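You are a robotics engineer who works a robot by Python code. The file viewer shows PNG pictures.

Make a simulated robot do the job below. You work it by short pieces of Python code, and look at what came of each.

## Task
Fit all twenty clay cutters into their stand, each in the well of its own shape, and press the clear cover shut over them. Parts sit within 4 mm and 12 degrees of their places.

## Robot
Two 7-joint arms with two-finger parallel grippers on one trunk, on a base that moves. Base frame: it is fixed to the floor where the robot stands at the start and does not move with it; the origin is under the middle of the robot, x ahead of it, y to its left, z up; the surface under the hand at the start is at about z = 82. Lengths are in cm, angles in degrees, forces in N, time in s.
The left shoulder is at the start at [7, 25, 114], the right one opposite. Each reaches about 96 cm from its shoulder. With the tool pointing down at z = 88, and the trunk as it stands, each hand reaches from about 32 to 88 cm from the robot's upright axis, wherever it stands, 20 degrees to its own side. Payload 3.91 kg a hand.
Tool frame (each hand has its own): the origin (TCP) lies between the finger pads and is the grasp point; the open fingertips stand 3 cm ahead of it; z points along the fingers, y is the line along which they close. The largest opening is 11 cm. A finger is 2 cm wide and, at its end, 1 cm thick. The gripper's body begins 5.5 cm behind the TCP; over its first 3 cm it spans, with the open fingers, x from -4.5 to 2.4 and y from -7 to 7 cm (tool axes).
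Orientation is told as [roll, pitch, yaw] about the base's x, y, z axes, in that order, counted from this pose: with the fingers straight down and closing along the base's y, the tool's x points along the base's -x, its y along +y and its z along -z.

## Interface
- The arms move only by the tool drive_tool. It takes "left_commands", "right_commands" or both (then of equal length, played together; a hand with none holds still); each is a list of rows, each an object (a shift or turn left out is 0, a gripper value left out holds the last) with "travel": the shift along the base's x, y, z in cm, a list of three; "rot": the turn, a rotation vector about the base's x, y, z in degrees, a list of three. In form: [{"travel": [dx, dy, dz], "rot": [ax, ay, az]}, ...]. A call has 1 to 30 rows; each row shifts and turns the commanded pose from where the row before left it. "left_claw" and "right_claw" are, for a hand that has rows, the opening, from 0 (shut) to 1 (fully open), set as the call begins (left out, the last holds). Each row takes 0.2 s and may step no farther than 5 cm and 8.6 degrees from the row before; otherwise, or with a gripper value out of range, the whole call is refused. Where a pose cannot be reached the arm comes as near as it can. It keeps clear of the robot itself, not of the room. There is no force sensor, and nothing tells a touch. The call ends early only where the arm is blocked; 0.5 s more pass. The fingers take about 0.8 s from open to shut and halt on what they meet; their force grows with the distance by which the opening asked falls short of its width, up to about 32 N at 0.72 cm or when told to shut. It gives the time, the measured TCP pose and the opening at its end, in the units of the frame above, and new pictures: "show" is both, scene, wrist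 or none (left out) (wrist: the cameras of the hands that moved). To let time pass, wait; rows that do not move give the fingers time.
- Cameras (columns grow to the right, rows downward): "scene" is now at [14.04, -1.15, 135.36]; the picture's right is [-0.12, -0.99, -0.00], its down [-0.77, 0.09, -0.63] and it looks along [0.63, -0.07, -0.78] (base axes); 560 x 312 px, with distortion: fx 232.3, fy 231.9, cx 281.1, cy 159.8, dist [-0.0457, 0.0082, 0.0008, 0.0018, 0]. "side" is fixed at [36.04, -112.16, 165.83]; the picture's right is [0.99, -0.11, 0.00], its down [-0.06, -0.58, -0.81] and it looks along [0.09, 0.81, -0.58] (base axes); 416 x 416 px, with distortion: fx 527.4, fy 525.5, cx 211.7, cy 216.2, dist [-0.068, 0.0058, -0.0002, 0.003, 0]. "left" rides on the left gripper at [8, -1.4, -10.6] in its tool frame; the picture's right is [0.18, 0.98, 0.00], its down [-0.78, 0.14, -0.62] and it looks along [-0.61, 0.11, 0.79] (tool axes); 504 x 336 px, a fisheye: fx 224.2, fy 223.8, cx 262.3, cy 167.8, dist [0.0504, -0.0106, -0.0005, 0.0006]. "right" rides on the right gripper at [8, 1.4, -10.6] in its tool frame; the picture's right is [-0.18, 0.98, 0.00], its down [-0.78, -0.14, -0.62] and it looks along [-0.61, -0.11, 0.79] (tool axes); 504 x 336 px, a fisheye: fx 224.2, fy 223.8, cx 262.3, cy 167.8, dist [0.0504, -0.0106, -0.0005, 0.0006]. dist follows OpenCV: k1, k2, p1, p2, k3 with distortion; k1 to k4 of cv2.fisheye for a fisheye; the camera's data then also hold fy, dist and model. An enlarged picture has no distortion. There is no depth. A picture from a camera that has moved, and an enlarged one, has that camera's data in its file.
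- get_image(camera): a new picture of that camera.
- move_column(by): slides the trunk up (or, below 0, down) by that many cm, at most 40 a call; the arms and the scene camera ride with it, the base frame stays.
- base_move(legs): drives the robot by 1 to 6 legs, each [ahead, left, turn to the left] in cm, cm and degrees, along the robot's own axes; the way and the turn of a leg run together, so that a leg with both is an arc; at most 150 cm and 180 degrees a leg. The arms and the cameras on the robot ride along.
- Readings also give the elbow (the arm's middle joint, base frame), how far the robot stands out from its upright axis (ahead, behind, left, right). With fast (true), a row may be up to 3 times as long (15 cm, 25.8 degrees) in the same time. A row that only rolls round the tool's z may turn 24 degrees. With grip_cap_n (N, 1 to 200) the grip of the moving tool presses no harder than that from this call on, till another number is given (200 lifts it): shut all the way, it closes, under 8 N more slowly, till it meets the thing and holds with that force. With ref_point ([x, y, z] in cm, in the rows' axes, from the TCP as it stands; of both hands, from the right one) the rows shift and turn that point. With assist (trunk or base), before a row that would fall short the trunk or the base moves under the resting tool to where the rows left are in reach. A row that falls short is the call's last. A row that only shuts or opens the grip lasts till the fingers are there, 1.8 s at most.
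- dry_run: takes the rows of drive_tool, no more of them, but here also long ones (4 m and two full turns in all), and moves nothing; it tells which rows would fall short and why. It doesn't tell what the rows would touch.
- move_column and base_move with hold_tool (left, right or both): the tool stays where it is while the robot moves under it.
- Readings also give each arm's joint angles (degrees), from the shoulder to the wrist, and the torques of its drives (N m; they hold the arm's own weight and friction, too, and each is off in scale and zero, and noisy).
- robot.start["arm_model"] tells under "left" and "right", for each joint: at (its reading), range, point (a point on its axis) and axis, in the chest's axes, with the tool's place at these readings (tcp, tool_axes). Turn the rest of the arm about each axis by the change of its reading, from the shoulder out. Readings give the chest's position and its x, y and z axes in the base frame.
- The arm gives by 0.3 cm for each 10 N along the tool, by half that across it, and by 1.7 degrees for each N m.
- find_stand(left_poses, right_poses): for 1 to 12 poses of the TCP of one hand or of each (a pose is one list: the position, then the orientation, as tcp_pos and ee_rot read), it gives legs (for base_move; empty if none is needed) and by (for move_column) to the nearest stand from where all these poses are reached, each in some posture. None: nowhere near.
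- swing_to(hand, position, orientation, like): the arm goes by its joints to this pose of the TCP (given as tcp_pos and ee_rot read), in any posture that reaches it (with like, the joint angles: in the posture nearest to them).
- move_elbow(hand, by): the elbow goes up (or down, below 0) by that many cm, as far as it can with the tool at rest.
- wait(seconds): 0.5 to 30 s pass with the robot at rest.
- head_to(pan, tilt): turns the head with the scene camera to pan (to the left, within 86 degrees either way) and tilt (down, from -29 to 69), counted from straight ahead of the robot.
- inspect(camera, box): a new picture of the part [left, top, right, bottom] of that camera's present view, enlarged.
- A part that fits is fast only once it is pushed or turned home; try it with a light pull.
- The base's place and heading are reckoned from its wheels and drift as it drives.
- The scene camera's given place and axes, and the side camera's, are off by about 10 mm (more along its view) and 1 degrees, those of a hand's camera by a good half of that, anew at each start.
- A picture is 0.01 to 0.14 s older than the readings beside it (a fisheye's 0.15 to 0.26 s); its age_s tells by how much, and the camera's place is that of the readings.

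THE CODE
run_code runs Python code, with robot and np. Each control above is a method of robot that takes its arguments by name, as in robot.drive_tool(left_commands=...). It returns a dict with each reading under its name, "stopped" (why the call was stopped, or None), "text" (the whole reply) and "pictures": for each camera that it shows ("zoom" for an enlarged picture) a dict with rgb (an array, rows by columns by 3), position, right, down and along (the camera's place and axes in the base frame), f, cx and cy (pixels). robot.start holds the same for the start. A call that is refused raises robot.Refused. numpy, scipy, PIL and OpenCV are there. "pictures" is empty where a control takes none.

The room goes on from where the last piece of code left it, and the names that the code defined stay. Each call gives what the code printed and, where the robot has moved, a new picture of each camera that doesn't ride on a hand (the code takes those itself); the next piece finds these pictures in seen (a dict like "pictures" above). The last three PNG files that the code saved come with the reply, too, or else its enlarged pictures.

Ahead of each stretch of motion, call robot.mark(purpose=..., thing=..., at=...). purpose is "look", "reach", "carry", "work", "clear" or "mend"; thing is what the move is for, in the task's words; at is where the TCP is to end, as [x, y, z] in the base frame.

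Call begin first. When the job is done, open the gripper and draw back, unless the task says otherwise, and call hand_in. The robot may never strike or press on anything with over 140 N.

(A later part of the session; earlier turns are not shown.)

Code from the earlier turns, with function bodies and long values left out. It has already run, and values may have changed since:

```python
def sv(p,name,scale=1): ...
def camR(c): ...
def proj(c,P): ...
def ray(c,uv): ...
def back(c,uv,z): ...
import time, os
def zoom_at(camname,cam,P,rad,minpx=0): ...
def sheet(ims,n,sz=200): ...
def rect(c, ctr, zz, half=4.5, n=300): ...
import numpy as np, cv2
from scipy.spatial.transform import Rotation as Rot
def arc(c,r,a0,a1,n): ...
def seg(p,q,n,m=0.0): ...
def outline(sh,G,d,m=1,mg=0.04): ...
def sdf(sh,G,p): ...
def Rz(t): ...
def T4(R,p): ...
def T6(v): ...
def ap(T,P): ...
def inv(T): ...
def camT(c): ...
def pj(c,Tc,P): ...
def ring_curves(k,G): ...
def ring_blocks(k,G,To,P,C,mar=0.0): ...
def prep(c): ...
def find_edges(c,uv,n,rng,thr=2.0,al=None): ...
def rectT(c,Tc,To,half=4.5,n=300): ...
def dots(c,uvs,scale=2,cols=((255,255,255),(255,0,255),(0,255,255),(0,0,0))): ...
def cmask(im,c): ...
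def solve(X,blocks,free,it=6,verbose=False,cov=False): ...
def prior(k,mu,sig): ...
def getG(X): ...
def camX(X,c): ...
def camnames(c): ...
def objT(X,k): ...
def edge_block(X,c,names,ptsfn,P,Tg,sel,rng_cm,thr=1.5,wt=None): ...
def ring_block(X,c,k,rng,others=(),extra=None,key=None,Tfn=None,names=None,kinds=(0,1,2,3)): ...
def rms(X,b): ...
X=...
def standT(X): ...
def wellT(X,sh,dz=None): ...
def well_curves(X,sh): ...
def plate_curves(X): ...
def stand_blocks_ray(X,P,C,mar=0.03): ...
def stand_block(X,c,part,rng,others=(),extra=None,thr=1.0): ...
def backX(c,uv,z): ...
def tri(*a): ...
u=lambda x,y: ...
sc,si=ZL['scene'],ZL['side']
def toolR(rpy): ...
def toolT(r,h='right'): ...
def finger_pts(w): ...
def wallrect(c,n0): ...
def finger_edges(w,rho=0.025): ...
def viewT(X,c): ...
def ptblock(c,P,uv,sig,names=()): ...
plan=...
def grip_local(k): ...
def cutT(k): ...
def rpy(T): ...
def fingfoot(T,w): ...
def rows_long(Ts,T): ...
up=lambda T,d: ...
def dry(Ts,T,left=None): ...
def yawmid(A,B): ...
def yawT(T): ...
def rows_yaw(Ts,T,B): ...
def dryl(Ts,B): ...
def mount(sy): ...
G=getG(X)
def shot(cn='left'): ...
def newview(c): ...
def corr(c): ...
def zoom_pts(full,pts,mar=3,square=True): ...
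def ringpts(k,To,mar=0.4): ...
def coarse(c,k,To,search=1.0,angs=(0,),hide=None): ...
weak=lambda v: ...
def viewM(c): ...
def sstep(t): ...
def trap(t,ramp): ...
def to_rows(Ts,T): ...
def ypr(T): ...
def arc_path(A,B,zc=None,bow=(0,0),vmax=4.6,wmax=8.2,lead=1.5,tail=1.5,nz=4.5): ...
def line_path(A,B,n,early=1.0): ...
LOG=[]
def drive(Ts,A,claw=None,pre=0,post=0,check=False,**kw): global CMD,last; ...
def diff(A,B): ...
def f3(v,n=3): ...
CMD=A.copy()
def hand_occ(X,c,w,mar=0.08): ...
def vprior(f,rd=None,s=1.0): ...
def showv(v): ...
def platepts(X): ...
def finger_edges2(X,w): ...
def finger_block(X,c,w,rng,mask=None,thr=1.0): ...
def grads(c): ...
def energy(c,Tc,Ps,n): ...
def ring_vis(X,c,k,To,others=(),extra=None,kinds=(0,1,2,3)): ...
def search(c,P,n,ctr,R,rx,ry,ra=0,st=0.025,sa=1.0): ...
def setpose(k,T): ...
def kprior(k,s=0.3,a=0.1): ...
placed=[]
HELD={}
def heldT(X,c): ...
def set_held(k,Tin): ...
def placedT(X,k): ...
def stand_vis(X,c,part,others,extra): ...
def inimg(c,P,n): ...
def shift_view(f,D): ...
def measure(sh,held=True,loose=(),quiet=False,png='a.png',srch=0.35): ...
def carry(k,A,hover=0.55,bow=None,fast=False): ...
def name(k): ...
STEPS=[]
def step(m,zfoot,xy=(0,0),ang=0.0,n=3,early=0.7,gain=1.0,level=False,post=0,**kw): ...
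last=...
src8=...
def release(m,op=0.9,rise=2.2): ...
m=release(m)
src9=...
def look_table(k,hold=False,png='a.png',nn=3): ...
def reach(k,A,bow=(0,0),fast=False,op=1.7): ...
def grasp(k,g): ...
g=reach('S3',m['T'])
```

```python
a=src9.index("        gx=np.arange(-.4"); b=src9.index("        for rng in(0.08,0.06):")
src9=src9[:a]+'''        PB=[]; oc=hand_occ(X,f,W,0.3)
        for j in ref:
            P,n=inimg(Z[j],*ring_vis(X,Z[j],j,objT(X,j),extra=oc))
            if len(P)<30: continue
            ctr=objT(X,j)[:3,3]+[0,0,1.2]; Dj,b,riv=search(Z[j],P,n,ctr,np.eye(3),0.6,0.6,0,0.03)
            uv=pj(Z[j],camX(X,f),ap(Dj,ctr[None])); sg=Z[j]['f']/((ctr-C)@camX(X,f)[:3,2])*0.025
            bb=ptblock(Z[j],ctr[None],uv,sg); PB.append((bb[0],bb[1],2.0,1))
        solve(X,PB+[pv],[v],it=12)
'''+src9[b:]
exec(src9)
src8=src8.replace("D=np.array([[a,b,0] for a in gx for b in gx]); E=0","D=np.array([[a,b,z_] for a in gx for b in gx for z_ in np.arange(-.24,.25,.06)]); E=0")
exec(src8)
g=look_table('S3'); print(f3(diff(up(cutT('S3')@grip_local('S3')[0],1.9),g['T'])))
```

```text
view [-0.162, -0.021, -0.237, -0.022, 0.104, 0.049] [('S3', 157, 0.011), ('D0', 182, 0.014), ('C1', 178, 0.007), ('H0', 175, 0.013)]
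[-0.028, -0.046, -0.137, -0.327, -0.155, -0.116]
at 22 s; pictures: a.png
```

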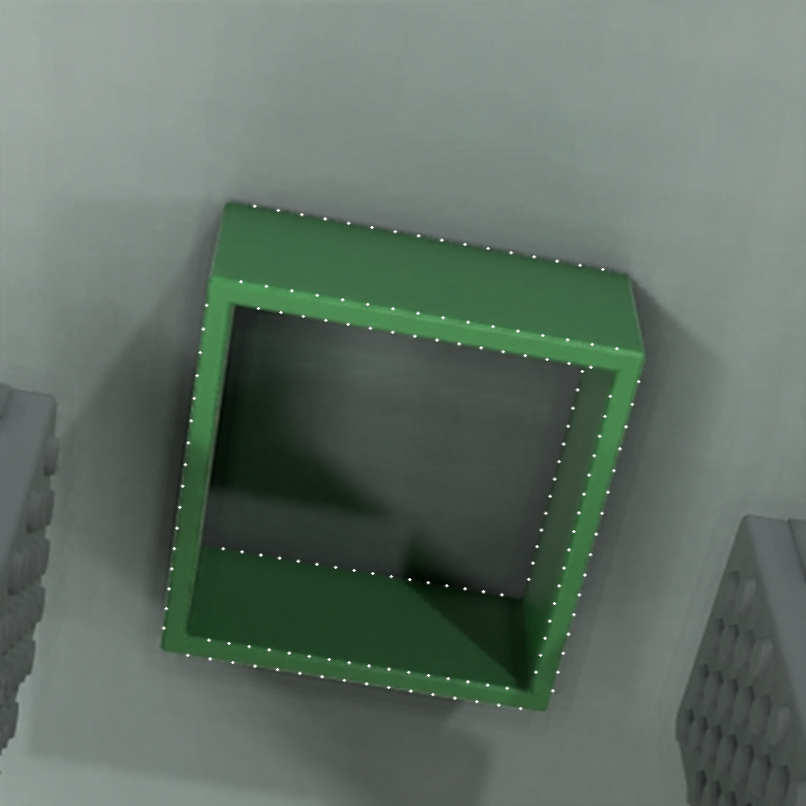

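```python
src8=src8.replace("drive(Ts,A,check=not fast,","drive(Ts,A,post=3,check=not fast,"); exec(src8)
g=grasp('S3',g); os.rename('a.png','b.png')
B=carry('S3',g['T']); m=measure('S'); print('hand vs aim',f3(diff(B,m['T'])),'vs cmd',f3(diff(CMD,m['T'])))
```

```text
view [-0.172, -0.17, -0.075, -0.095, 0.031, 0.052] [('S3', 130, 0.007), ('D0', 180, 0.014), ('C1', 175, 0.006), ('H0', 171, 0.013)]
  width 3.34 of 3.38 hand vs aim [-0.105, -0.018, 0.03, 0.212, 0.076, -0.077] in hand [0.014, 0.005, -0.03, -0.223, -0.026, -0.31]
  view [-0.057, -0.132, -0.103, 0.095, 0.025, -0.031] sd [0.003, 0.004, 0.005] rms 0.005 [('S4', 65, 0.005), ('S3', 129, 0.008)]
  held vs well [-0.025, -0.077, 2.215, 0.049, 0.083, 0.192] slip [-0.0, -0.01, -0.0, 0.15, 0.27, -0.03]
  nest {'S4': [0.04, 0.06, 0.17]}
hand vs aim [-0.053, -0.048, 0.099, -0.146, -0.152, 0.22] vs cmd [-0.192, -0.032, 0.001, -0.234, -0.057, 0.055]
at 30 s; pictures: scene, side, b.png, a.png
```

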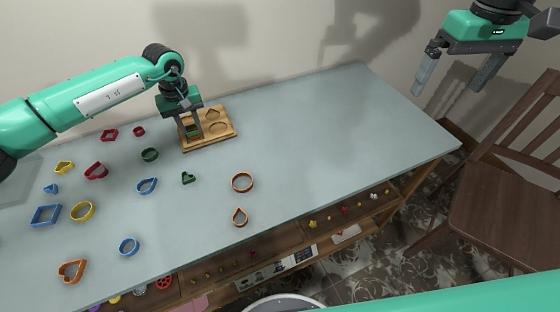

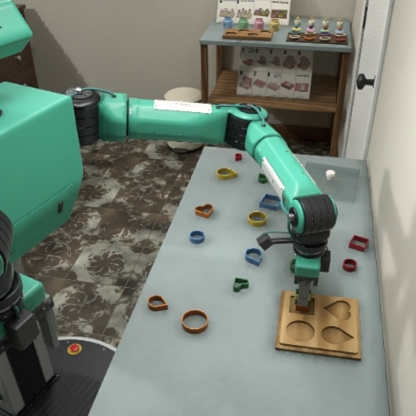

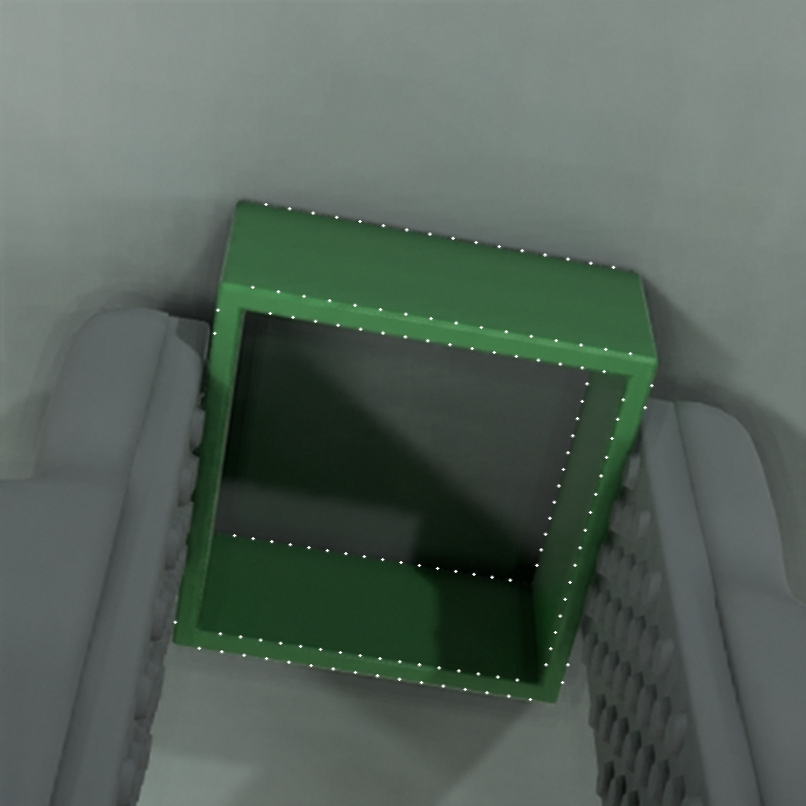

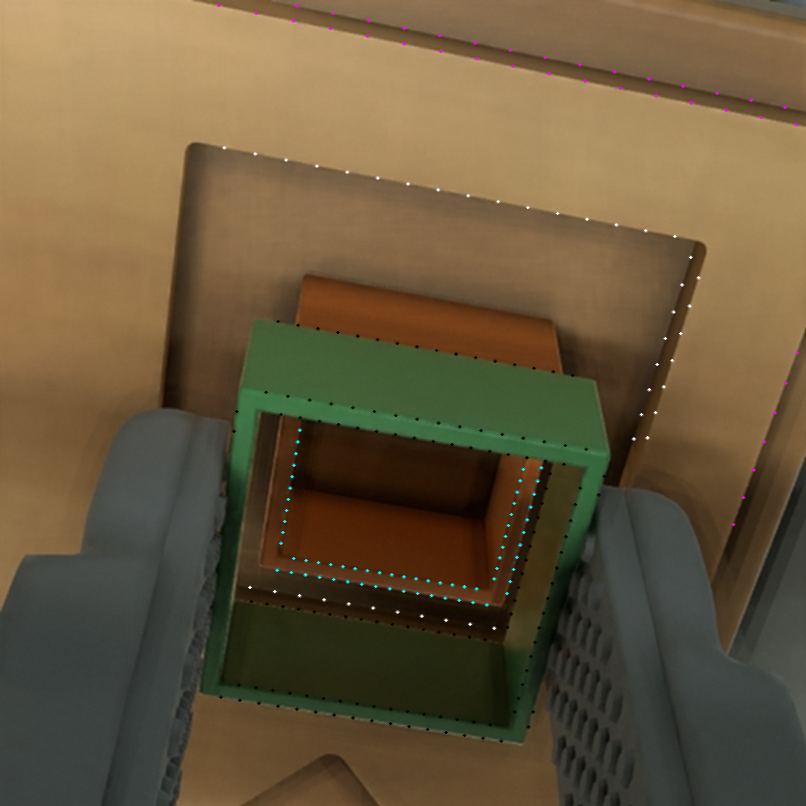

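```python
m=step(m,G['h']+0.2,xy=(0.03,0.04),ang=0.1,n=3,post=3); print('vs cmd',f3(diff(CMD,m['T'])))
```

```text
view [-0.029, -0.131, -0.051, 0.137, -0.128, 0.037] sd [0.005, 0.005, 0.006] rms 0.003 [('S4', 69, 0.009), ('S3', 130, 0.005)]
  held vs well [0.082, 0.124, 1.772, 0.083, -0.154, 0.238] slip [0.01, -0.0, -0.0, 0.19, 0.08, 0.02]
  nest {'S4': [0.03, 0.06, -0.25]}
  asked [0.055, 0.117, -0.449, 0.0, -0.0, -0.092] miss [0.043, 0.077, 0.005, -0.011, -0.047, 0.093]
vs cmd [-0.132, 0.031, 0.006, -0.258, -0.099, 0.148]
at 31 s; pictures: scene, side, a.png
```

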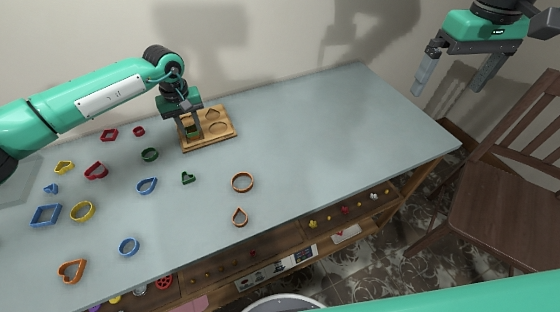

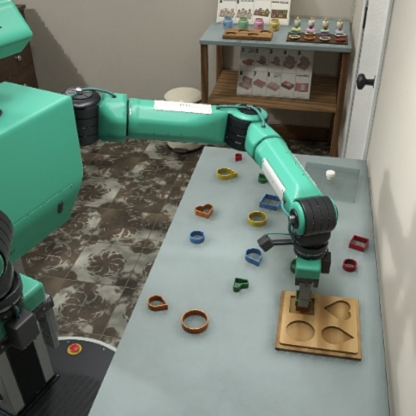

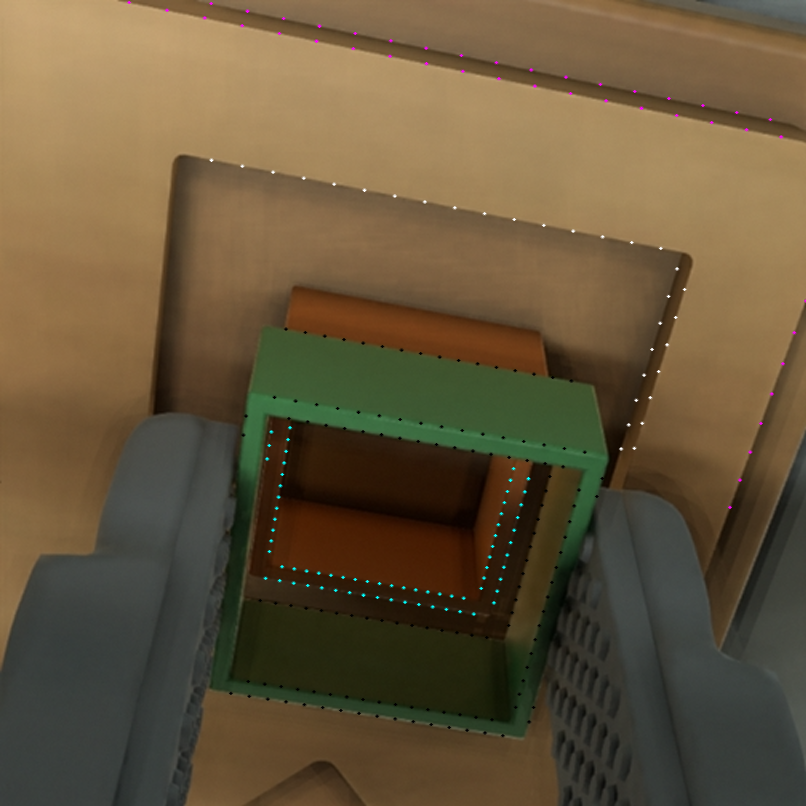

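```python
m=step(m,G['h']-0.3,xy=(0.03,0.05),ang=0.1,n=3,post=3,gain=0.5,early=0.4); print('vs cmd',f3(diff(CMD,m['T'])))
```

```text
view [-0.006, -0.076, -0.173, -0.004, -0.003, 0.087] sd [0.004, 0.005, 0.006] rms 0.003 [('S4', 73, 0.008), ('S3', 113, 0.005)]
  held vs well [0.059, 0.054, 1.325, 0.08, -0.323, 0.217] slip [0.01, -0.0, 0.0, 0.16, -0.11, -0.02]
  nest {'S4': [0.04, 0.05, -0.17]}
  asked [-0.026, -0.037, -0.506, 0.0, -0.0, -0.069] miss [-0.003, -0.031, 0.058, 0.026, 0.017, 0.08]
vs cmd [-0.143, 0.0, 0.064, -0.228, -0.089, 0.228]
at 32 s; pictures: scene, side, a.png
```

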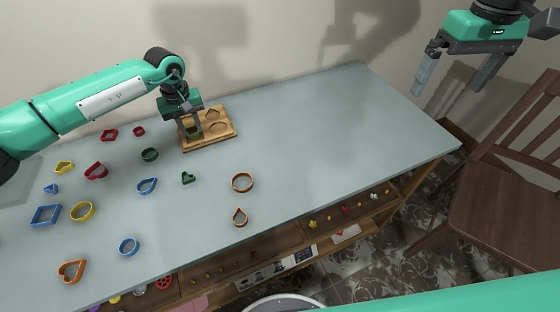

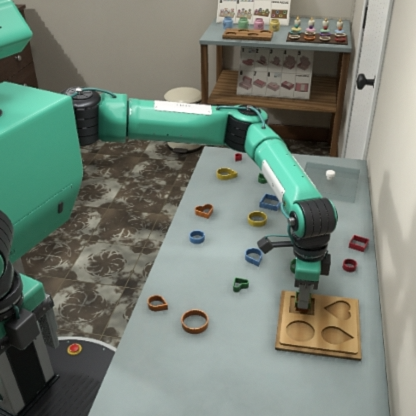

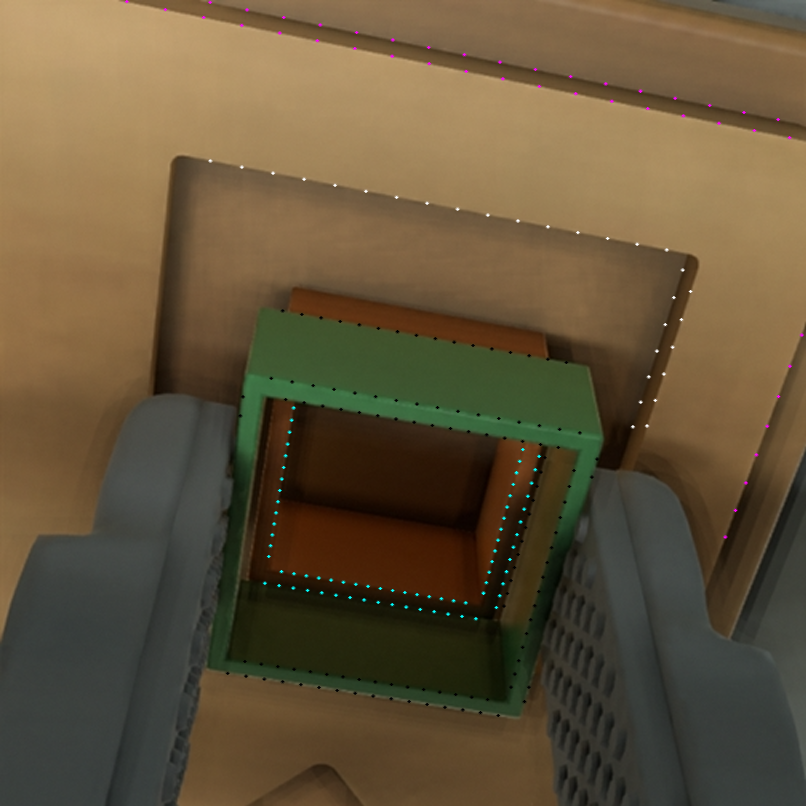

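```python
m=step(m,0.0,xy=(0.0,0.0),ang=0.0,n=5,post=2,gain=0.7,early=0.7); print('vs cmd',f3(diff(CMD,m['T'])))
```

```text
view [-0.048, -0.012, -0.048, -0.055, 0.022, 0.051] sd [0.004, 0.004, 0.006] rms 0.006 [('S4', 112, 0.009), ('S3', 102, 0.006)]
  held vs well [0.114, 0.011, 0.103, -0.115, -0.297, -0.357] slip [0.02, -0.01, 0.0, 0.04, -0.21, -0.03]
  nest {'S4': [0.03, 0.05, 0.11]}
  asked [-0.041, -0.038, -1.325, 0.0, 0.0, -0.152] miss [0.091, 0.002, 0.102, -0.075, 0.131, -0.411]
vs cmd [-0.046, -0.022, 0.167, -0.262, 0.059, -0.182]
at 34 s; pictures: scene, side, a.png
```

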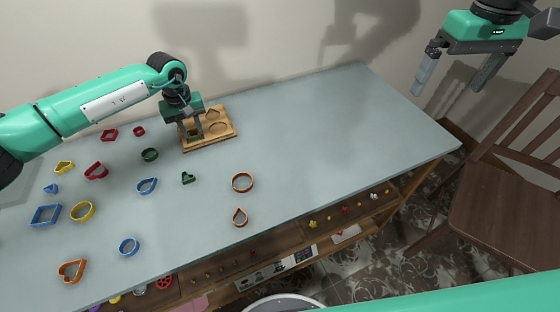

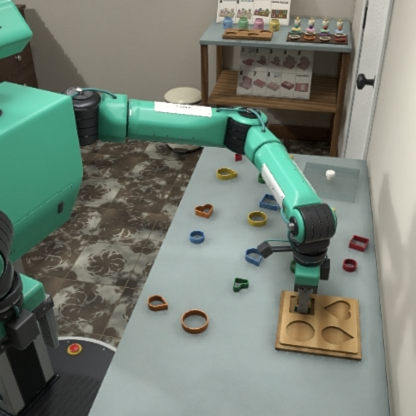

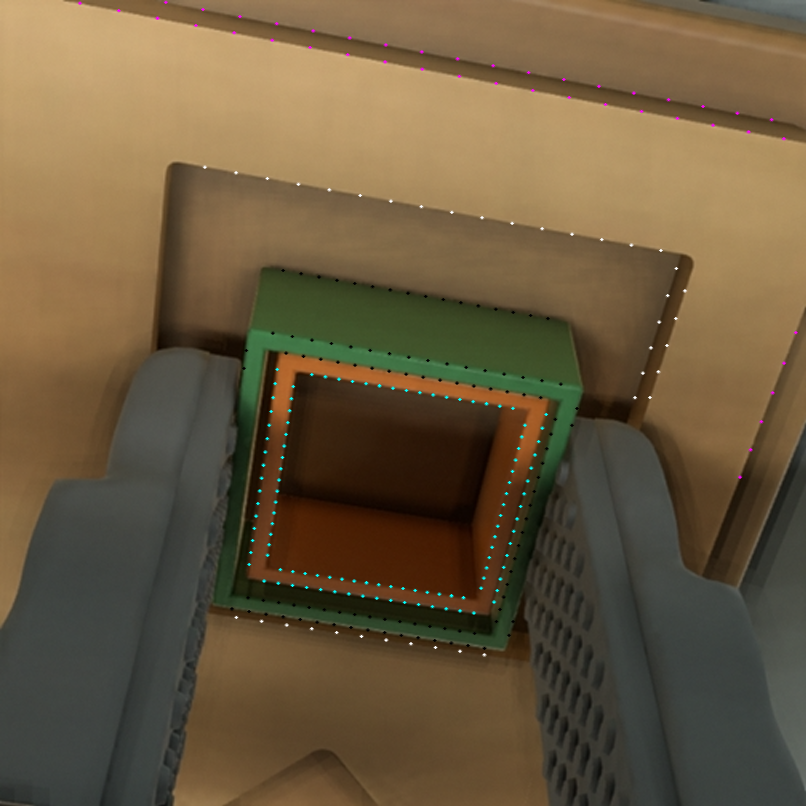

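```python
m=step(m,0.0,xy=(0.0,0.0),ang=0.0,n=1,post=2,gain=0.8); print('vs cmd',f3(diff(CMD,m['T'])))
if np.abs(m['e'][:2]).max()<0.07 and m['e'][2]<0.08: m=release(m)
```

```text
view [-0.026, -0.019, -0.028, 0.018, 0.034, 0.005] sd [0.003, 0.004, 0.005] rms 0.004 [('S4', 127, 0.011), ('S3', 102, 0.005)]
  held vs well [-0.019, 0.022, 0.029, -0.135, -0.305, 0.117] slip [0.02, -0.02, 0.0, -0.02, -0.2, -0.11]
  nest {'S4': [0.03, 0.05, 0.07]}
  asked [-0.091, -0.009, -0.103, -0.0, 0.0, 0.286] miss [-0.037, 0.026, 0.029, 0.044, -0.021, 0.27]
vs cmd [-0.076, 0.011, 0.196, -0.226, 0.024, 0.087]
  view [-0.154, -0.035, -0.225, -0.093, 0.061, -0.006] sd [0.003, 0.004, 0.005] rms 0.006 [('S4', 128, 0.009), ('S3', 112, 0.01)]
  nest {'S4': [0.02, 0.05, 0.08], 'S3': [-0.02, 0.05, 0.41]}
at 37 s; pictures: scene, side, a.png
```

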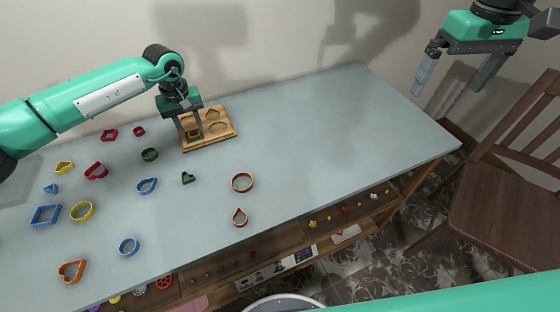

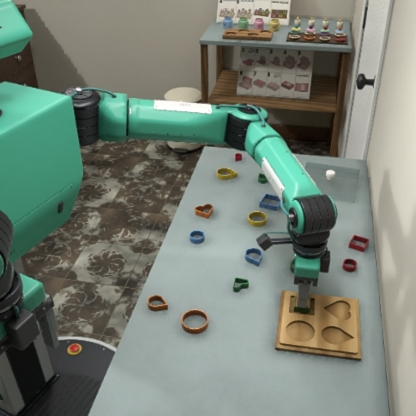

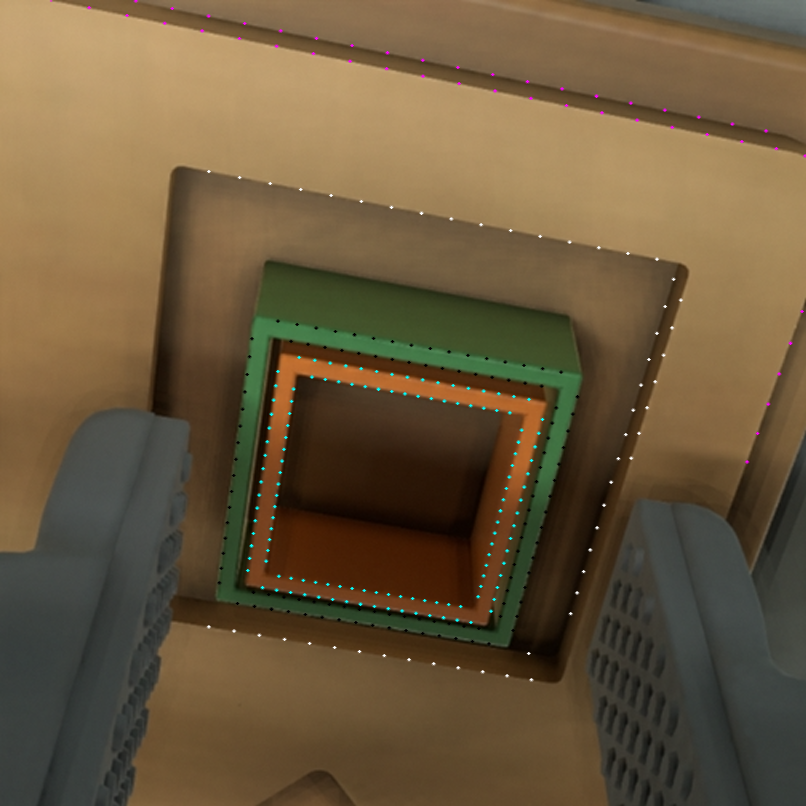

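```python
be=backX(si,[u(1055,402),u(1140,1245)],X['zt'][0]); dn=be[0]-be[1]; dn/=np.linalg.norm(dn); NW=np.array([dn[1],-dn[0],0]); WALL=be[0]@NW; print(NW,WALL)
HP=np.array([[x,y,z_] for x in(-4.6,2.5) for y in(-7,7) for z_ in(-5.5,-10.5)]+[[x,y,3] for x in(-1,1) for y in(-4.5,4.5)]+[[x,y,z_] for x in(7,12) for y in(-4,1.5) for z_ in(-8.5,-14)])
def wallgap(T):
    a=WALL-(ap(T,HP)@NW).max(); b=WALL-(ap(T,np.array([[0,0,-19.]]))@NW)[0]-8.0
    return a,b
def pathgap(Ts): g_=np.array([wallgap(T) for T in Ts]); return f3(g_.min(0),1)
for k in plan:
    if k in placed: continue
    Tg,w=grip_local(k); Tp=cutT(k)@Tg; Tq=wellT(X,k[0])@Tg
    print(k,pathgap([Tp]),pathgap([Tq]),pathgap(arc_path(up(Tq,2.2),up(Tp,1.9),91,lead=0.7)),pathgap(arc_path(Tp,up(Tq,2.2),91)))
print(pathgap(arc_path(m['T'],up(cutT('S2')@grip_local('S2')[0],1.9),91,lead=0.7)))
```

```text
[ 0.95567742 -0.2944158   0.        ] 88.12336540230814
S2 [1.2, 4.7] [16.4, 18.3] [1.2, 4.7] [1.2, 4.7]
S1 [18.4, 18.7] [12.7, 9.4] [12.7, 9.4] [12.7, 9.4]
S0 [22.0, 20.1] [12.7, 9.4] [12.8, 9.4] [12.7, 9.4]
C4 [4.0, 3.3] [14.6, 13.9] [4.0, 3.3] [4.0, 3.3]
C3 [40.7, 37.3] [12.7, 9.3] [12.8, 9.4] [12.7, 9.3]
C2 [14.0, 10.6] [12.7, 9.3] [12.7, 9.3] [12.7, 9.3]
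C1 [26.3, 22.9] [12.7, 9.3] [12.7, 9.4] [12.7, 9.3]
C0 [34.9, 31.6] [12.7, 9.3] [12.8, 9.4] [12.7, 9.3]
D4 [33.4, 33.1] [3.0, 2.5] [3.0, 2.6] [3.0, 2.5]
D3 [21.5, 23.7] [5.9, 2.5] [5.9, 2.6] [5.9, 2.5]
D2 [43.2, 41.3] [5.9, 2.5] [6.0, 2.6] [5.9, 2.5]
D1 [22.4, 22.0] [3.0, 2.5] [3.1, 2.6] [3.0, 2.5]
D0 [36.4, 35.8] [3.4, 2.5] [3.4, 2.6] [3.4, 2.5]
H4 [7.3, 11.4] [1.2, 1.3] [1.2, 1.3] [1.2, 1.3]
H3 [26.9, 24.3] [1.2, 1.3] [1.3, 1.4] [1.2, 1.3]
H2 [5.2, 4.6] [1.2, 1.3] [-1.4, 1.3] [-1.4, 1.3]
H1 [32.6, 37.3] [1.2, 1.3] [1.3, 1.4] [1.2, 1.3]
H0 [7.2, 10.3] [1.2, 1.3] [1.2, 1.3] [1.2, 1.3]
[1.2, 4.7]
at 37 s; pictures: none, as the robot has not moved
```

```python
g=reach('S2',m['T']); sv(g['f'],'b.png',2)
fs=shot('side'); cs=zoom_pts(fs,ap(g['T'],np.array([[a,b,c_] for a in(-8,8) for b in(-8,8) for c_ in(-24,6)]))); sv(cs,'c.png',2)
```

```text
view [-0.172, -0.025, -0.078, 0.023, -0.111, 0.034] [('S2', 153, 0.01), ('C4', 166, 0.005)]
  hand vs aim [-0.137, -0.196, 0.164, 0.081, -0.23, 0.048] [77.7, 61.5, -84.6, 80.3, -102.8, 60.5, -160.8]
at 40 s; pictures: scene, side, a.png, b.png, c.png
```

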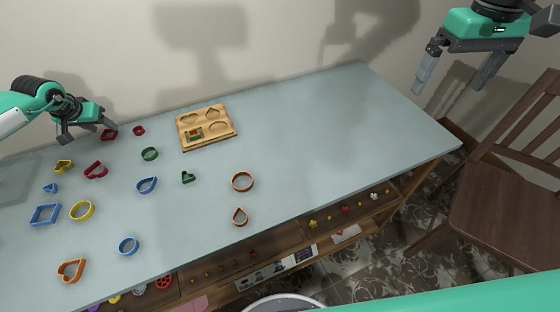

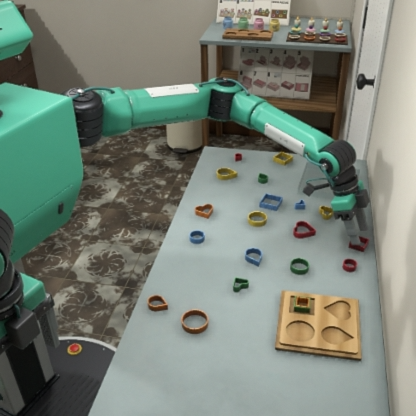

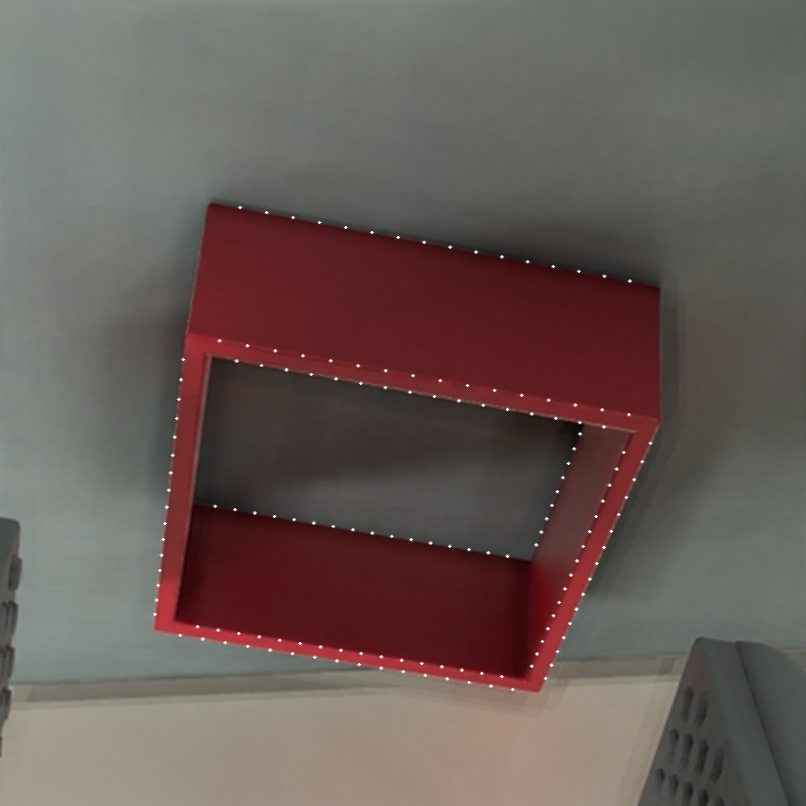

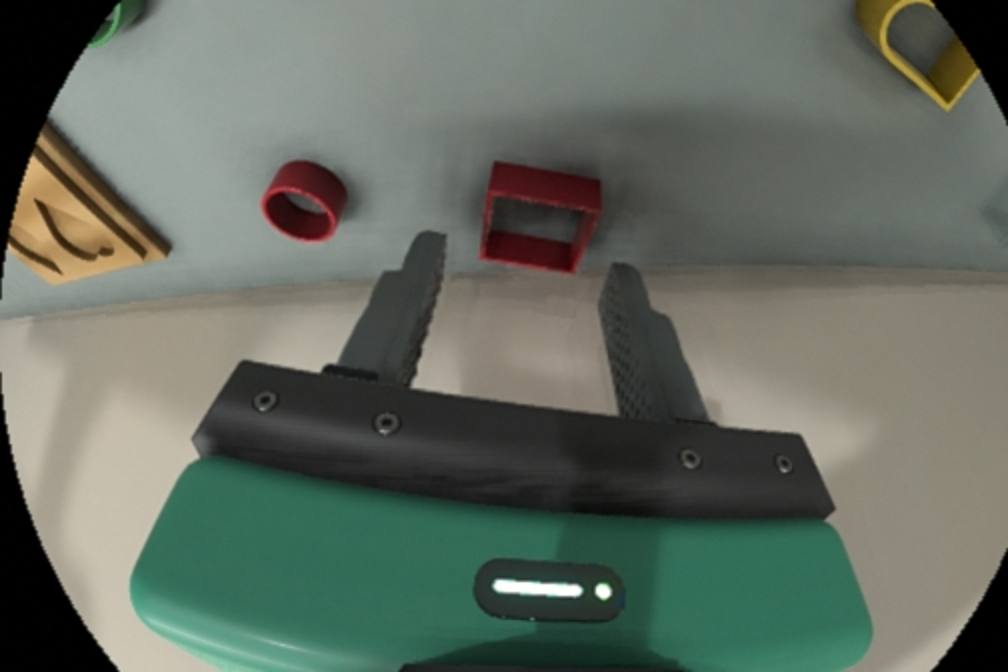

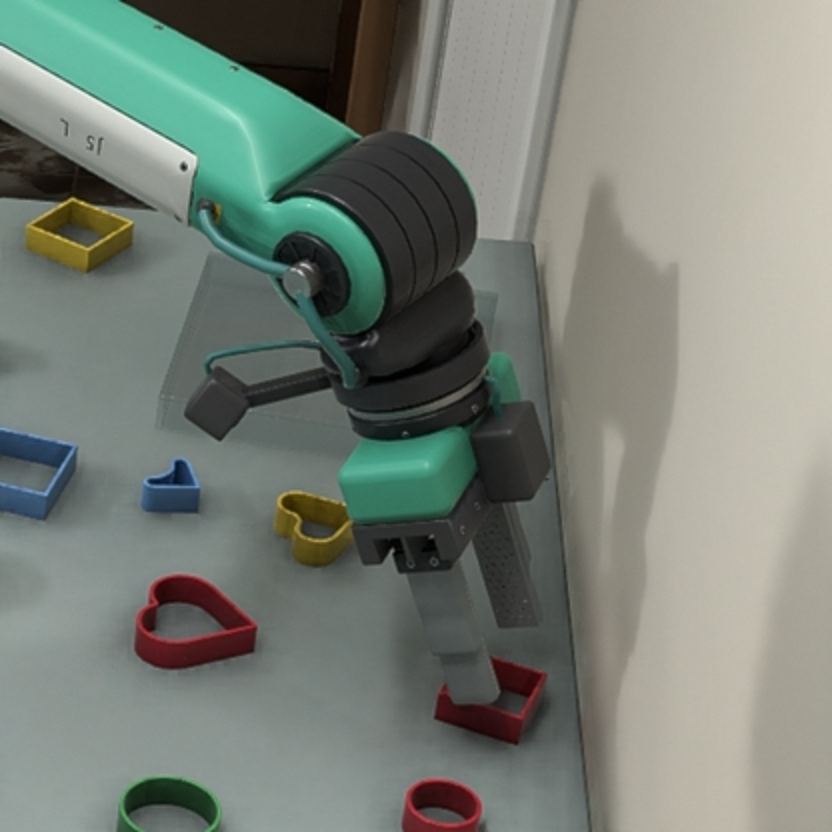

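```python
src8=src8.replace("names=['p'+j,'st'],kinds=(0,1))","names=['p'+j,'st'],kinds=(0,1,2,3))").replace("0.1 if j in loose else 0.012","0.1 if j in loose else 0.004"); exec(src8)
g=grasp('S2',g); os.rename('a.png','b.png')
B=carry('S2',g['T']); m=measure('S'); print('hand vs aim',f3(diff(B,m['T'])),'vs cmd',f3(diff(CMD,m['T'])))
```

```text
view [-0.114, -0.134, -0.038, 0.009, -0.035, -0.017] [('S2', 130, 0.006), ('C4', 161, 0.005)]
  width 3.96 of 3.98 hand vs aim [0.121, 0.074, -0.093, 0.164, 0.172, -0.127] in hand [-0.033, 0.002, 0.098, -0.029, -0.236, -0.066]
  view [-0.158, -0.067, -0.01, -0.039, 0.042, -0.014] sd [0.003, 0.003, 0.003] rms 0.004 [('S4', 44, 0.006), ('S3', 75, 0.01), ('S2', 128, 0.005)]
  held vs well [-0.157, -0.059, 2.223, 0.075, -0.179, 0.049] slip [-0.02, 0.01, -0.0, 0.27, -0.16, 0.07]
  nest {'S4': [0.02, 0.04, 0.05], 'S3': [-0.02, 0.05, 0.43]}
hand vs aim [-0.152, -0.007, 0.106, -0.19, 0.039, -0.021] vs cmd [-0.341, -0.008, 0.22, -0.203, 0.018, -0.116]
at 47 s; pictures: scene, side, b.png, a.png
```

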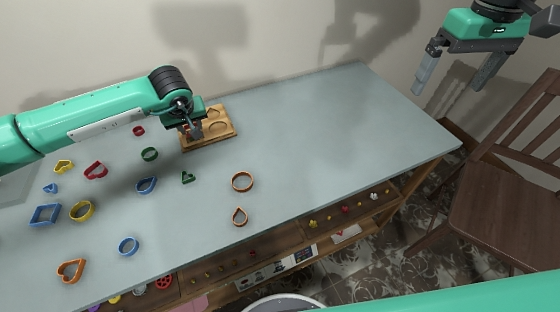

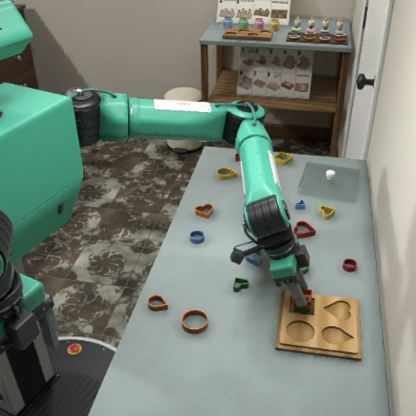

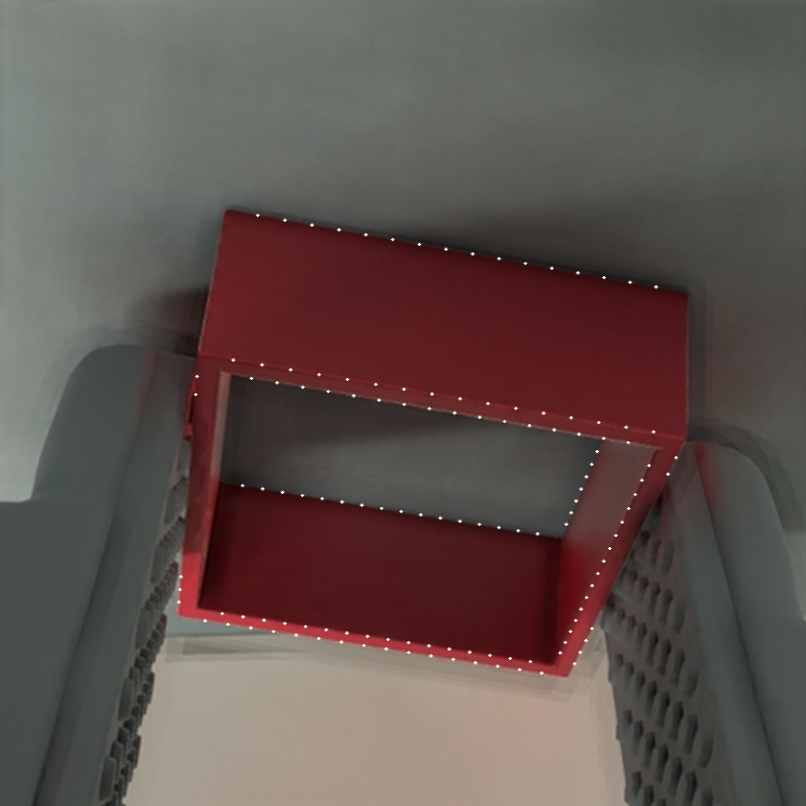

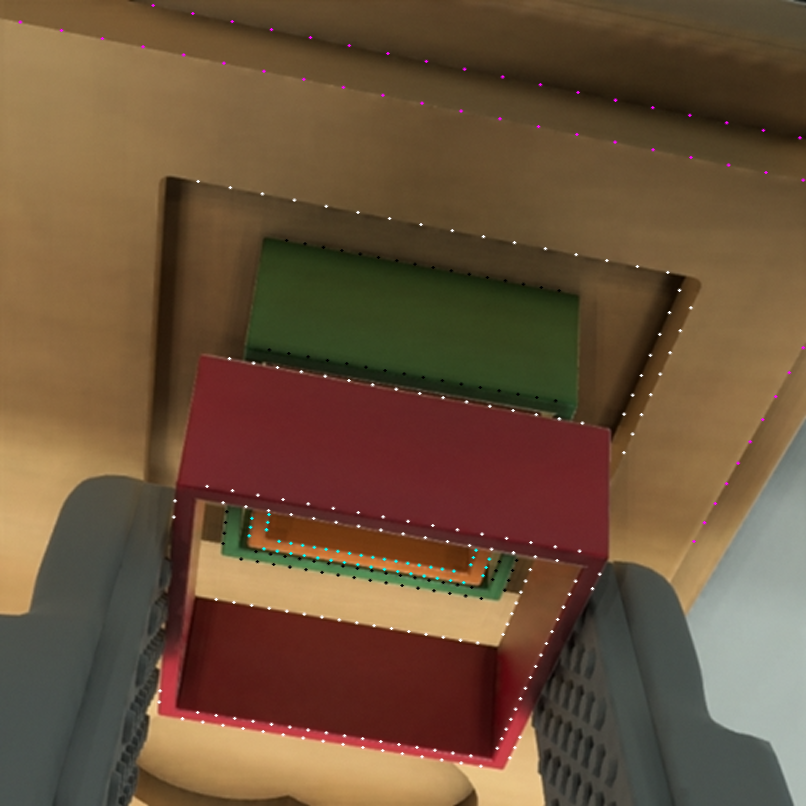

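```python
src10=r'''
def gap_in(m):
    k=HELD['k']; G=getG(X); j=k[0]+str(int(k[1])+1)
    P,_=outline(k[0],G,int(k[1])*G['step']+G['t'],2,0.0); P=ap(inv(placedT(X,j))@m['H'],np.c_[P,np.zeros(len(P))])
    return float((sdf(k[0],G,P)+int(j[1])*G['step']).min())
def gap_out(m):
    k=HELD['k']; G=getG(X)
    P,_=outline(k[0],G,0,2,0.0); P=ap(inv(wellT(X,k[0]))@m['H'],np.c_[P,np.zeros(len(P))])
    return float((X['sg'][2]-sdf(k[0],G,P)).min())
def st_(m,z,**kw):
    m=step(m,z,**kw); return m
def enter(m,ztop,gapf,xy,ang,need=0.05):
    m=step(m,ztop+0.17,xy=xy,ang=ang,n=3,post=3,gain=0.8)
    for i in range(4):
        print('  gap',round(gapf(m),3))
        if gapf(m)>=need: break
        m=step(m,min(max(m['e'][2]-0.03,ztop+0.12),ztop+0.2),xy=xy,ang=ang,n=1,post=3,gain=0.7)
    else:
        if gapf(m)<need: raise RuntimeError('not lined up')
    m=step(m,ztop-0.3,xy=xy,ang=ang,n=3,post=2,gain=0.5,early=0.4)
    hb=[b for b in m['B'] if b[1].k==HELD['k']][0]
    if m['e'][2]>ztop-0.1 or np.abs(X['ih'][:3]).max()>0.06 or rms(X,hb)>0.02: globals()['m']=m; raise RuntimeError('did not enter')
    return m
def insert(m):
    k=HELD['k']; G=getG(X); sh=k[0]
    if k[1]!='4':
        p=X['p'+sh+str(int(k[1])+1)]; xy=p[:2]-np.clip(p[:2],-0.015,0.015)
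        m=enter(m,G['h'],gap_in,xy,np.degrees(p[2])*0.7)
    if k[1]=='0': m=enter(m,X['sg'][1],gap_out,(0,0),0.0)
    m=step(m,0.0,n=int(max(2,np.ceil(m['e'][2]/0.3))),post=2,gain=0.8)
    for i in range(3):
        if (np.abs(m['e'][:2]).max()<0.065 or k[1]=='0') and m['e'][2]<0.11 and (sh=='C' or abs(m['e'][5])<1.5): break
        m=step(m,0.0,n=1,post=2,gain=0.8)
    globals()['m']=m
    if m['e'][2]>0.12 or np.abs(X['ih'][:3]).max()>0.08: raise RuntimeError('not down')
    return m
'''
open('vis10.py','w').write(src10); exec(src10)
src8=src8.replace("""    if not quiet:
""","""    if quiet=='short':
        print('  e',f3(out['e'],2),'rms',round(max(rms(X,b) for b in B if b[1].c is c and b[1].k[0]!='w'),3),end='')
    if not quiet:
"""); exec(src8)
def step(m,zfoot,xy=(0,0),ang=0.0,n=3,early=0.7,gain=1.0,level=False,post=0,**kw):
    sh=HELD['k'][0]; Hn=m['H']; Wl=wellT(X,sh); e=m['e']
    rv=np.radians([-e[3]*level,-e[4]*level,0 if sh=='C' else (ang-e[5])*gain*0.7]); R=Wl[:3,:3]@Rot.from_rotvec(rv).as_matrix()@Wl[:3,:3].T
    d=Wl[:3,:3]@np.r_[(np.array(xy)-e[:2])*gain,zfoot-e[2]]
    Dm=T4(R,Hn[:3,3]+d-R@Hn[:3,3]); A=m['T']; B=Dm@A
    drive(line_path(A,B,n,early),A,post=post,**kw)
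    m2=measure(sh,quiet='short'); err=diff(inv(Wl)@Dm@Hn,inv(Wl)@m2['T']@inv(A)@Hn); globals()['m']=m2
    STEPS.append((HELD['k'],f3(diff(inv(Wl)@Hn,inv(Wl)@Dm@Hn)),f3(err))); print(' asked',f3(np.array(STEPS[-1][1])[[0,1,2,5]],2),'miss',f3(err[[0,1,2,5]],2))
    return m2
m=insert(m); os.rename('a.png','b.png'); m=release(m)
```

```text
e [0.06, 0.15, 1.66, 0.13, -0.22, 0.1] rms 0.007 asked [0.12, 0.07, -0.49, 0.14] miss [0.1, 0.13, -0.08, -0.13]
  gap 0.0
  e [0.0, 0.03, 1.67, 0.15, -0.29, 0.15] rms 0.008 asked [-0.05, -0.08, 0.03, 0.1] miss [-0.02, -0.04, -0.02, -0.05]
  gap 0.091
  e [0.17, 0.11, 1.19, 0.14, -0.2, 0.59] rms 0.023 asked [-0.0, 0.0, -0.4, 0.05] miss [0.18, 0.08, -0.08, 0.44]
  e [0.06, 0.02, 0.06, 0.04, -0.15, 0.14] rms 0.013 asked [-0.14, -0.09, -1.19, -0.33] miss [0.02, -0.0, 0.06, -0.2]
  search S3 [3.356, 0.05, 0.025, 0.0] 3.34
  search S2 [3.112, -0.05, -0.025, 0.0] 3.03
  view [0.032, -0.02, -0.239, -0.017, 0.064, 0.105] sd [0.003, 0.003, 0.003] rms 0.006 [('S4', 133, 0.007), ('S3', 112, 0.013), ('S2', 128, 0.011)]
  nest {'S4': [0.04, 0.05, -0.26], 'S3': [0.03, 0.05, 0.21], 'S2': [-0.0, -0.0, -0.1]}
at 53 s; pictures: scene, side, b.png, a.png
```

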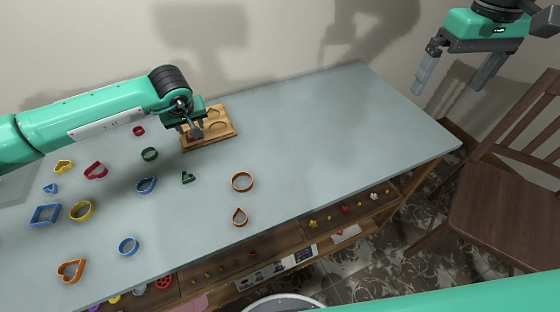

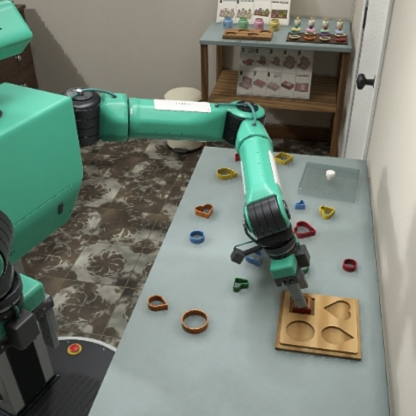

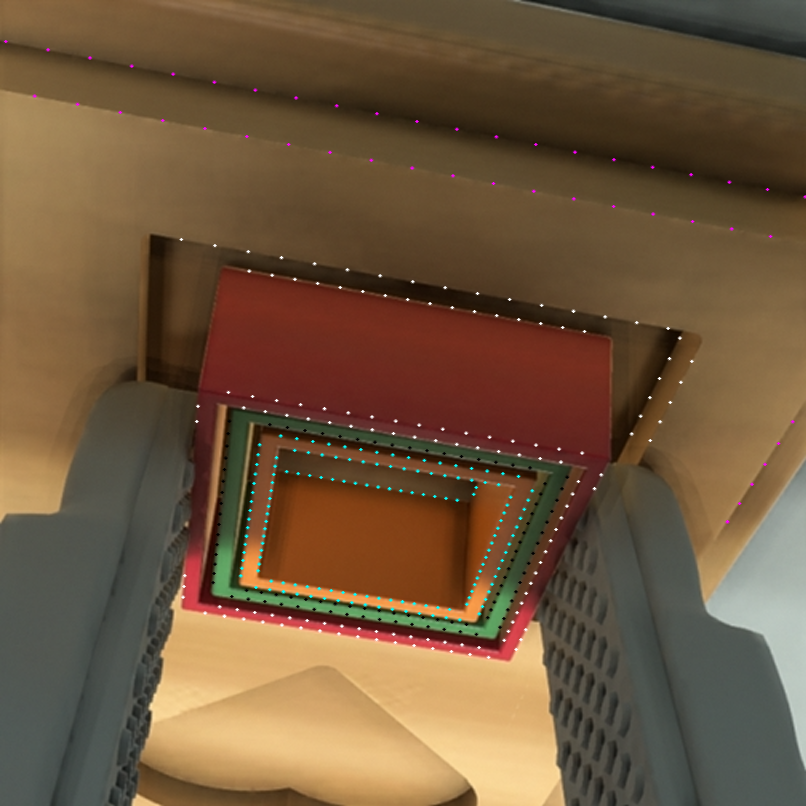

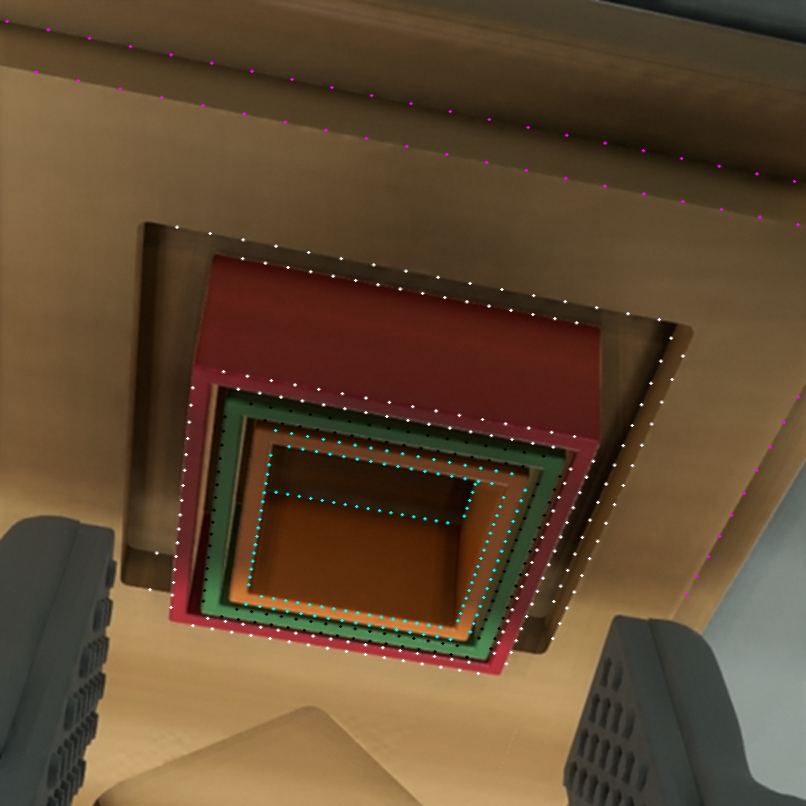

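```python
for l in LOG[3:]: print(l['clock'],l['left_tcp_pos'],l['left_joint angles'],l['left_joint torques'],l['left_elbow'][2],l['chest position'])
```

```text
10.5 [64.15, -32.39, 87.88] [81.8, 35.7, -87.2, 83.0, -96.3, 87.1, -114.8] [29.93, 0.21, 11.58, 0.19, 0.21, 0.0, -0.05] 109.2 [-2.77, -11.61, 113.7]
11.6 [63.98, -32.3, 87.17] [81.3, 35.6, -87.4, 82.7, -96.7, 86.5, -115.5] [29.31, 2.17, 12.33, -0.33, 0.27, 0.11, -0.09] 108.84 [-2.77, -11.61, 113.7]
12.5 [64.42, -32.39, 86.83] [81.8, 35.6, -88.6, 82.1, -96.1, 85.7, -115.5] [29.0, 2.56, 12.74, -0.79, 0.05, 0.22, 0.09] 109.18 [-2.77, -11.61, 113.75]
15.0 [64.25, -32.26, 86.94] [81.8, 35.5, -88.6, 82.4, -96.1, 85.7, -115.2] [28.45, 0.36, 11.72, -0.6, 0.54, 0.09, -0.21] 109.18 [-2.73, -11.49, 113.93]
15.6 [64.18, -32.39, 86.75] [81.7, 35.4, -88.7, 82.4, -96.2, 85.7, -115.1] [30.53, 1.59, 11.24, 0.12, 0.28, 0.17, -0.02] 108.89 [-2.71, -11.52, 113.93]
17.4 [64.35, -32.36, 88.84] [83.2, 35.6, -88.0, 82.7, -95.2, 87.5, -115.0] [29.48, 0.51, 11.91, -0.64, 0.16, 0.18, 0.09] 110.0 [-2.72, -11.51, 113.93]
22.1 [58.62, 17.55, 87.5] [76.5, 105.4, -91.2, 116.9, -93.3, 75.3, -120.2] [4.95, 4.85, 10.54, -0.84, 0.22, 0.26, 0.12] 115.7 [-2.81, -11.34, 113.78]
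23.1 [58.64, 17.54, 85.83] [75.1, 104.5, -92.6, 116.4, -94.8, 73.3, -119.5] [5.31, 5.67, 10.81, -0.06, 0.18, 0.12, 0.13] 115.75 [-2.8, -11.35, 113.78]
25.0 [58.67, 17.55, 85.83] [75.0, 104.5, -92.6, 116.2, -94.5, 73.1, -119.7] [5.78, 5.73, 10.83, -0.71, 0.21, 0.33, 0.05] 115.75 [-2.82, -11.34, 113.78]
29.8 [63.93, -32.24, 88.96] [81.6, 35.9, -86.0, 83.6, -97.0, 88.1, -114.2] [29.44, 1.75, 12.14, -0.54, 0.22, 0.16, -0.02] 109.62 [-2.73, -11.68, 114.32]
31.1 [64.25, -32.25, 88.53] [81.3, 35.9, -86.1, 83.2, -97.2, 87.7, -114.6] [29.73, 1.08, 12.09, -1.18, 0.4, 0.16, 0.09] 109.22 [-2.73, -11.68, 114.32]
32.4 [64.09, -32.27, 88.17] [80.9, 35.7, -86.2, 83.1, -97.5, 87.4, -114.5] [30.34, 1.89, 12.82, -0.6, 0.2, 0.03, 0.03] 109.02 [-2.73, -11.68, 114.32]
33.9 [64.14, -32.29, 86.95] [80.0, 35.5, -86.6, 82.5, -98.0, 86.4, -115.3] [29.59, 2.44, 12.13, 0.13, 0.25, 0.26, -0.02] 108.64 [-2.73, -11.68, 114.32]
34.6 [64.18, -32.3, 86.74] [79.9, 35.6, -86.6, 82.8, -98.1, 86.4, -114.6] [27.56, 1.31, 11.34, -0.12, 0.5, 0.22, 0.13] 108.33 [-2.73, -11.68, 114.32]
35.2 [64.14, -32.33, 86.69] [79.9, 35.5, -86.7, 82.7, -98.1, 86.4, -114.5] [29.98, 1.99, 12.01, 0.13, 0.09, 0.3, 0.09] 108.33 [-2.73, -11.68, 114.32]
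36.5 [64.02, -32.27, 88.76] [81.4, 35.9, -85.9, 83.6, -97.1, 88.2, -114.2] [31.03, 0.58, 12.45, 0.05, 0.36, 0.4, 0.15] 109.34 [-2.73, -11.69, 114.32]
40.0 [83.14, -11.21, 87.88] [77.7, 61.5, -84.6, 80.3, -102.8, 60.5, -160.8] [24.28, 3.47, 12.44, -1.17, 0.05, -0.35, 0.07] 109.53 [-2.77, -11.48, 114.02]
41.1 [83.32, -10.88, 85.72] [75.7, 61.2, -85.0, 79.0, -103.1, 58.2, -161.4] [24.61, 4.38, 11.97, -0.14, 0.14, -0.48, -0.01] 109.25 [-2.77, -11.47, 114.02]
42.7 [83.35, -10.87, 85.75] [75.7, 61.1, -84.9, 78.8, -102.8, 58.5, -161.7] [23.87, 4.58, 11.98, -0.52, 0.13, -0.37, -0.04] 109.17 [-2.78, -11.48, 114.02]
46.6 [63.0, -31.92, 88.99] [80.3, 40.3, -88.4, 100.6, -121.8, 82.1, -99.5] [26.29, 1.72, 12.25, -0.44, -0.21, -0.08, -0.03] 108.87 [-2.74, -11.5, 114.13]
47.9 [63.09, -31.9, 88.38] [80.0, 40.4, -88.5, 100.2, -122.1, 81.6, -99.7] [27.4, 2.28, 11.33, -0.48, -0.46, 0.02, 0.07] 108.64 [-2.74, -11.5, 114.13]
48.8 [62.94, -32.06, 88.49] [80.0, 40.3, -88.5, 100.2, -122.1, 81.7, -99.5] [27.51, 1.86, 13.04, 0.1, -0.31, 0.06, 0.04] 108.68 [-2.74, -11.5, 114.13]
50.0 [63.08, -31.93, 88.05] [79.6, 40.1, -88.7, 99.8, -122.4, 81.5, -99.1] [28.43, 1.54, 12.81, -0.27, -0.39, 0.18, 0.14] 108.43 [-2.74, -11.5, 114.13]
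51.5 [63.04, -32.03, 86.89] [78.8, 40.0, -89.2, 99.5, -123.2, 80.5, -99.3] [27.27, 1.87, 11.89, 1.51, -0.38, -0.03, 0.14] 108.1 [-2.74, -11.5, 114.13]
52.1 [63.01, -32.06, 86.89] [78.8, 39.9, -89.2, 99.5, -123.2, 80.5, -99.3] [27.89, 1.77, 12.34, -0.07, -0.39, 0.02, 0.14] 108.07 [-2.74, -11.5, 114.13]
53.2 [62.86, -32.04, 89.05] [80.4, 40.2, -88.3, 100.4, -121.5, 82.3, -99.7] [27.09, 2.27, 11.36, 0.11, -0.14, 0.05, -0.15] 108.86 [-2.75, -11.5, 114.13]
at 53 s; pictures: none, as the robot has not moved
```

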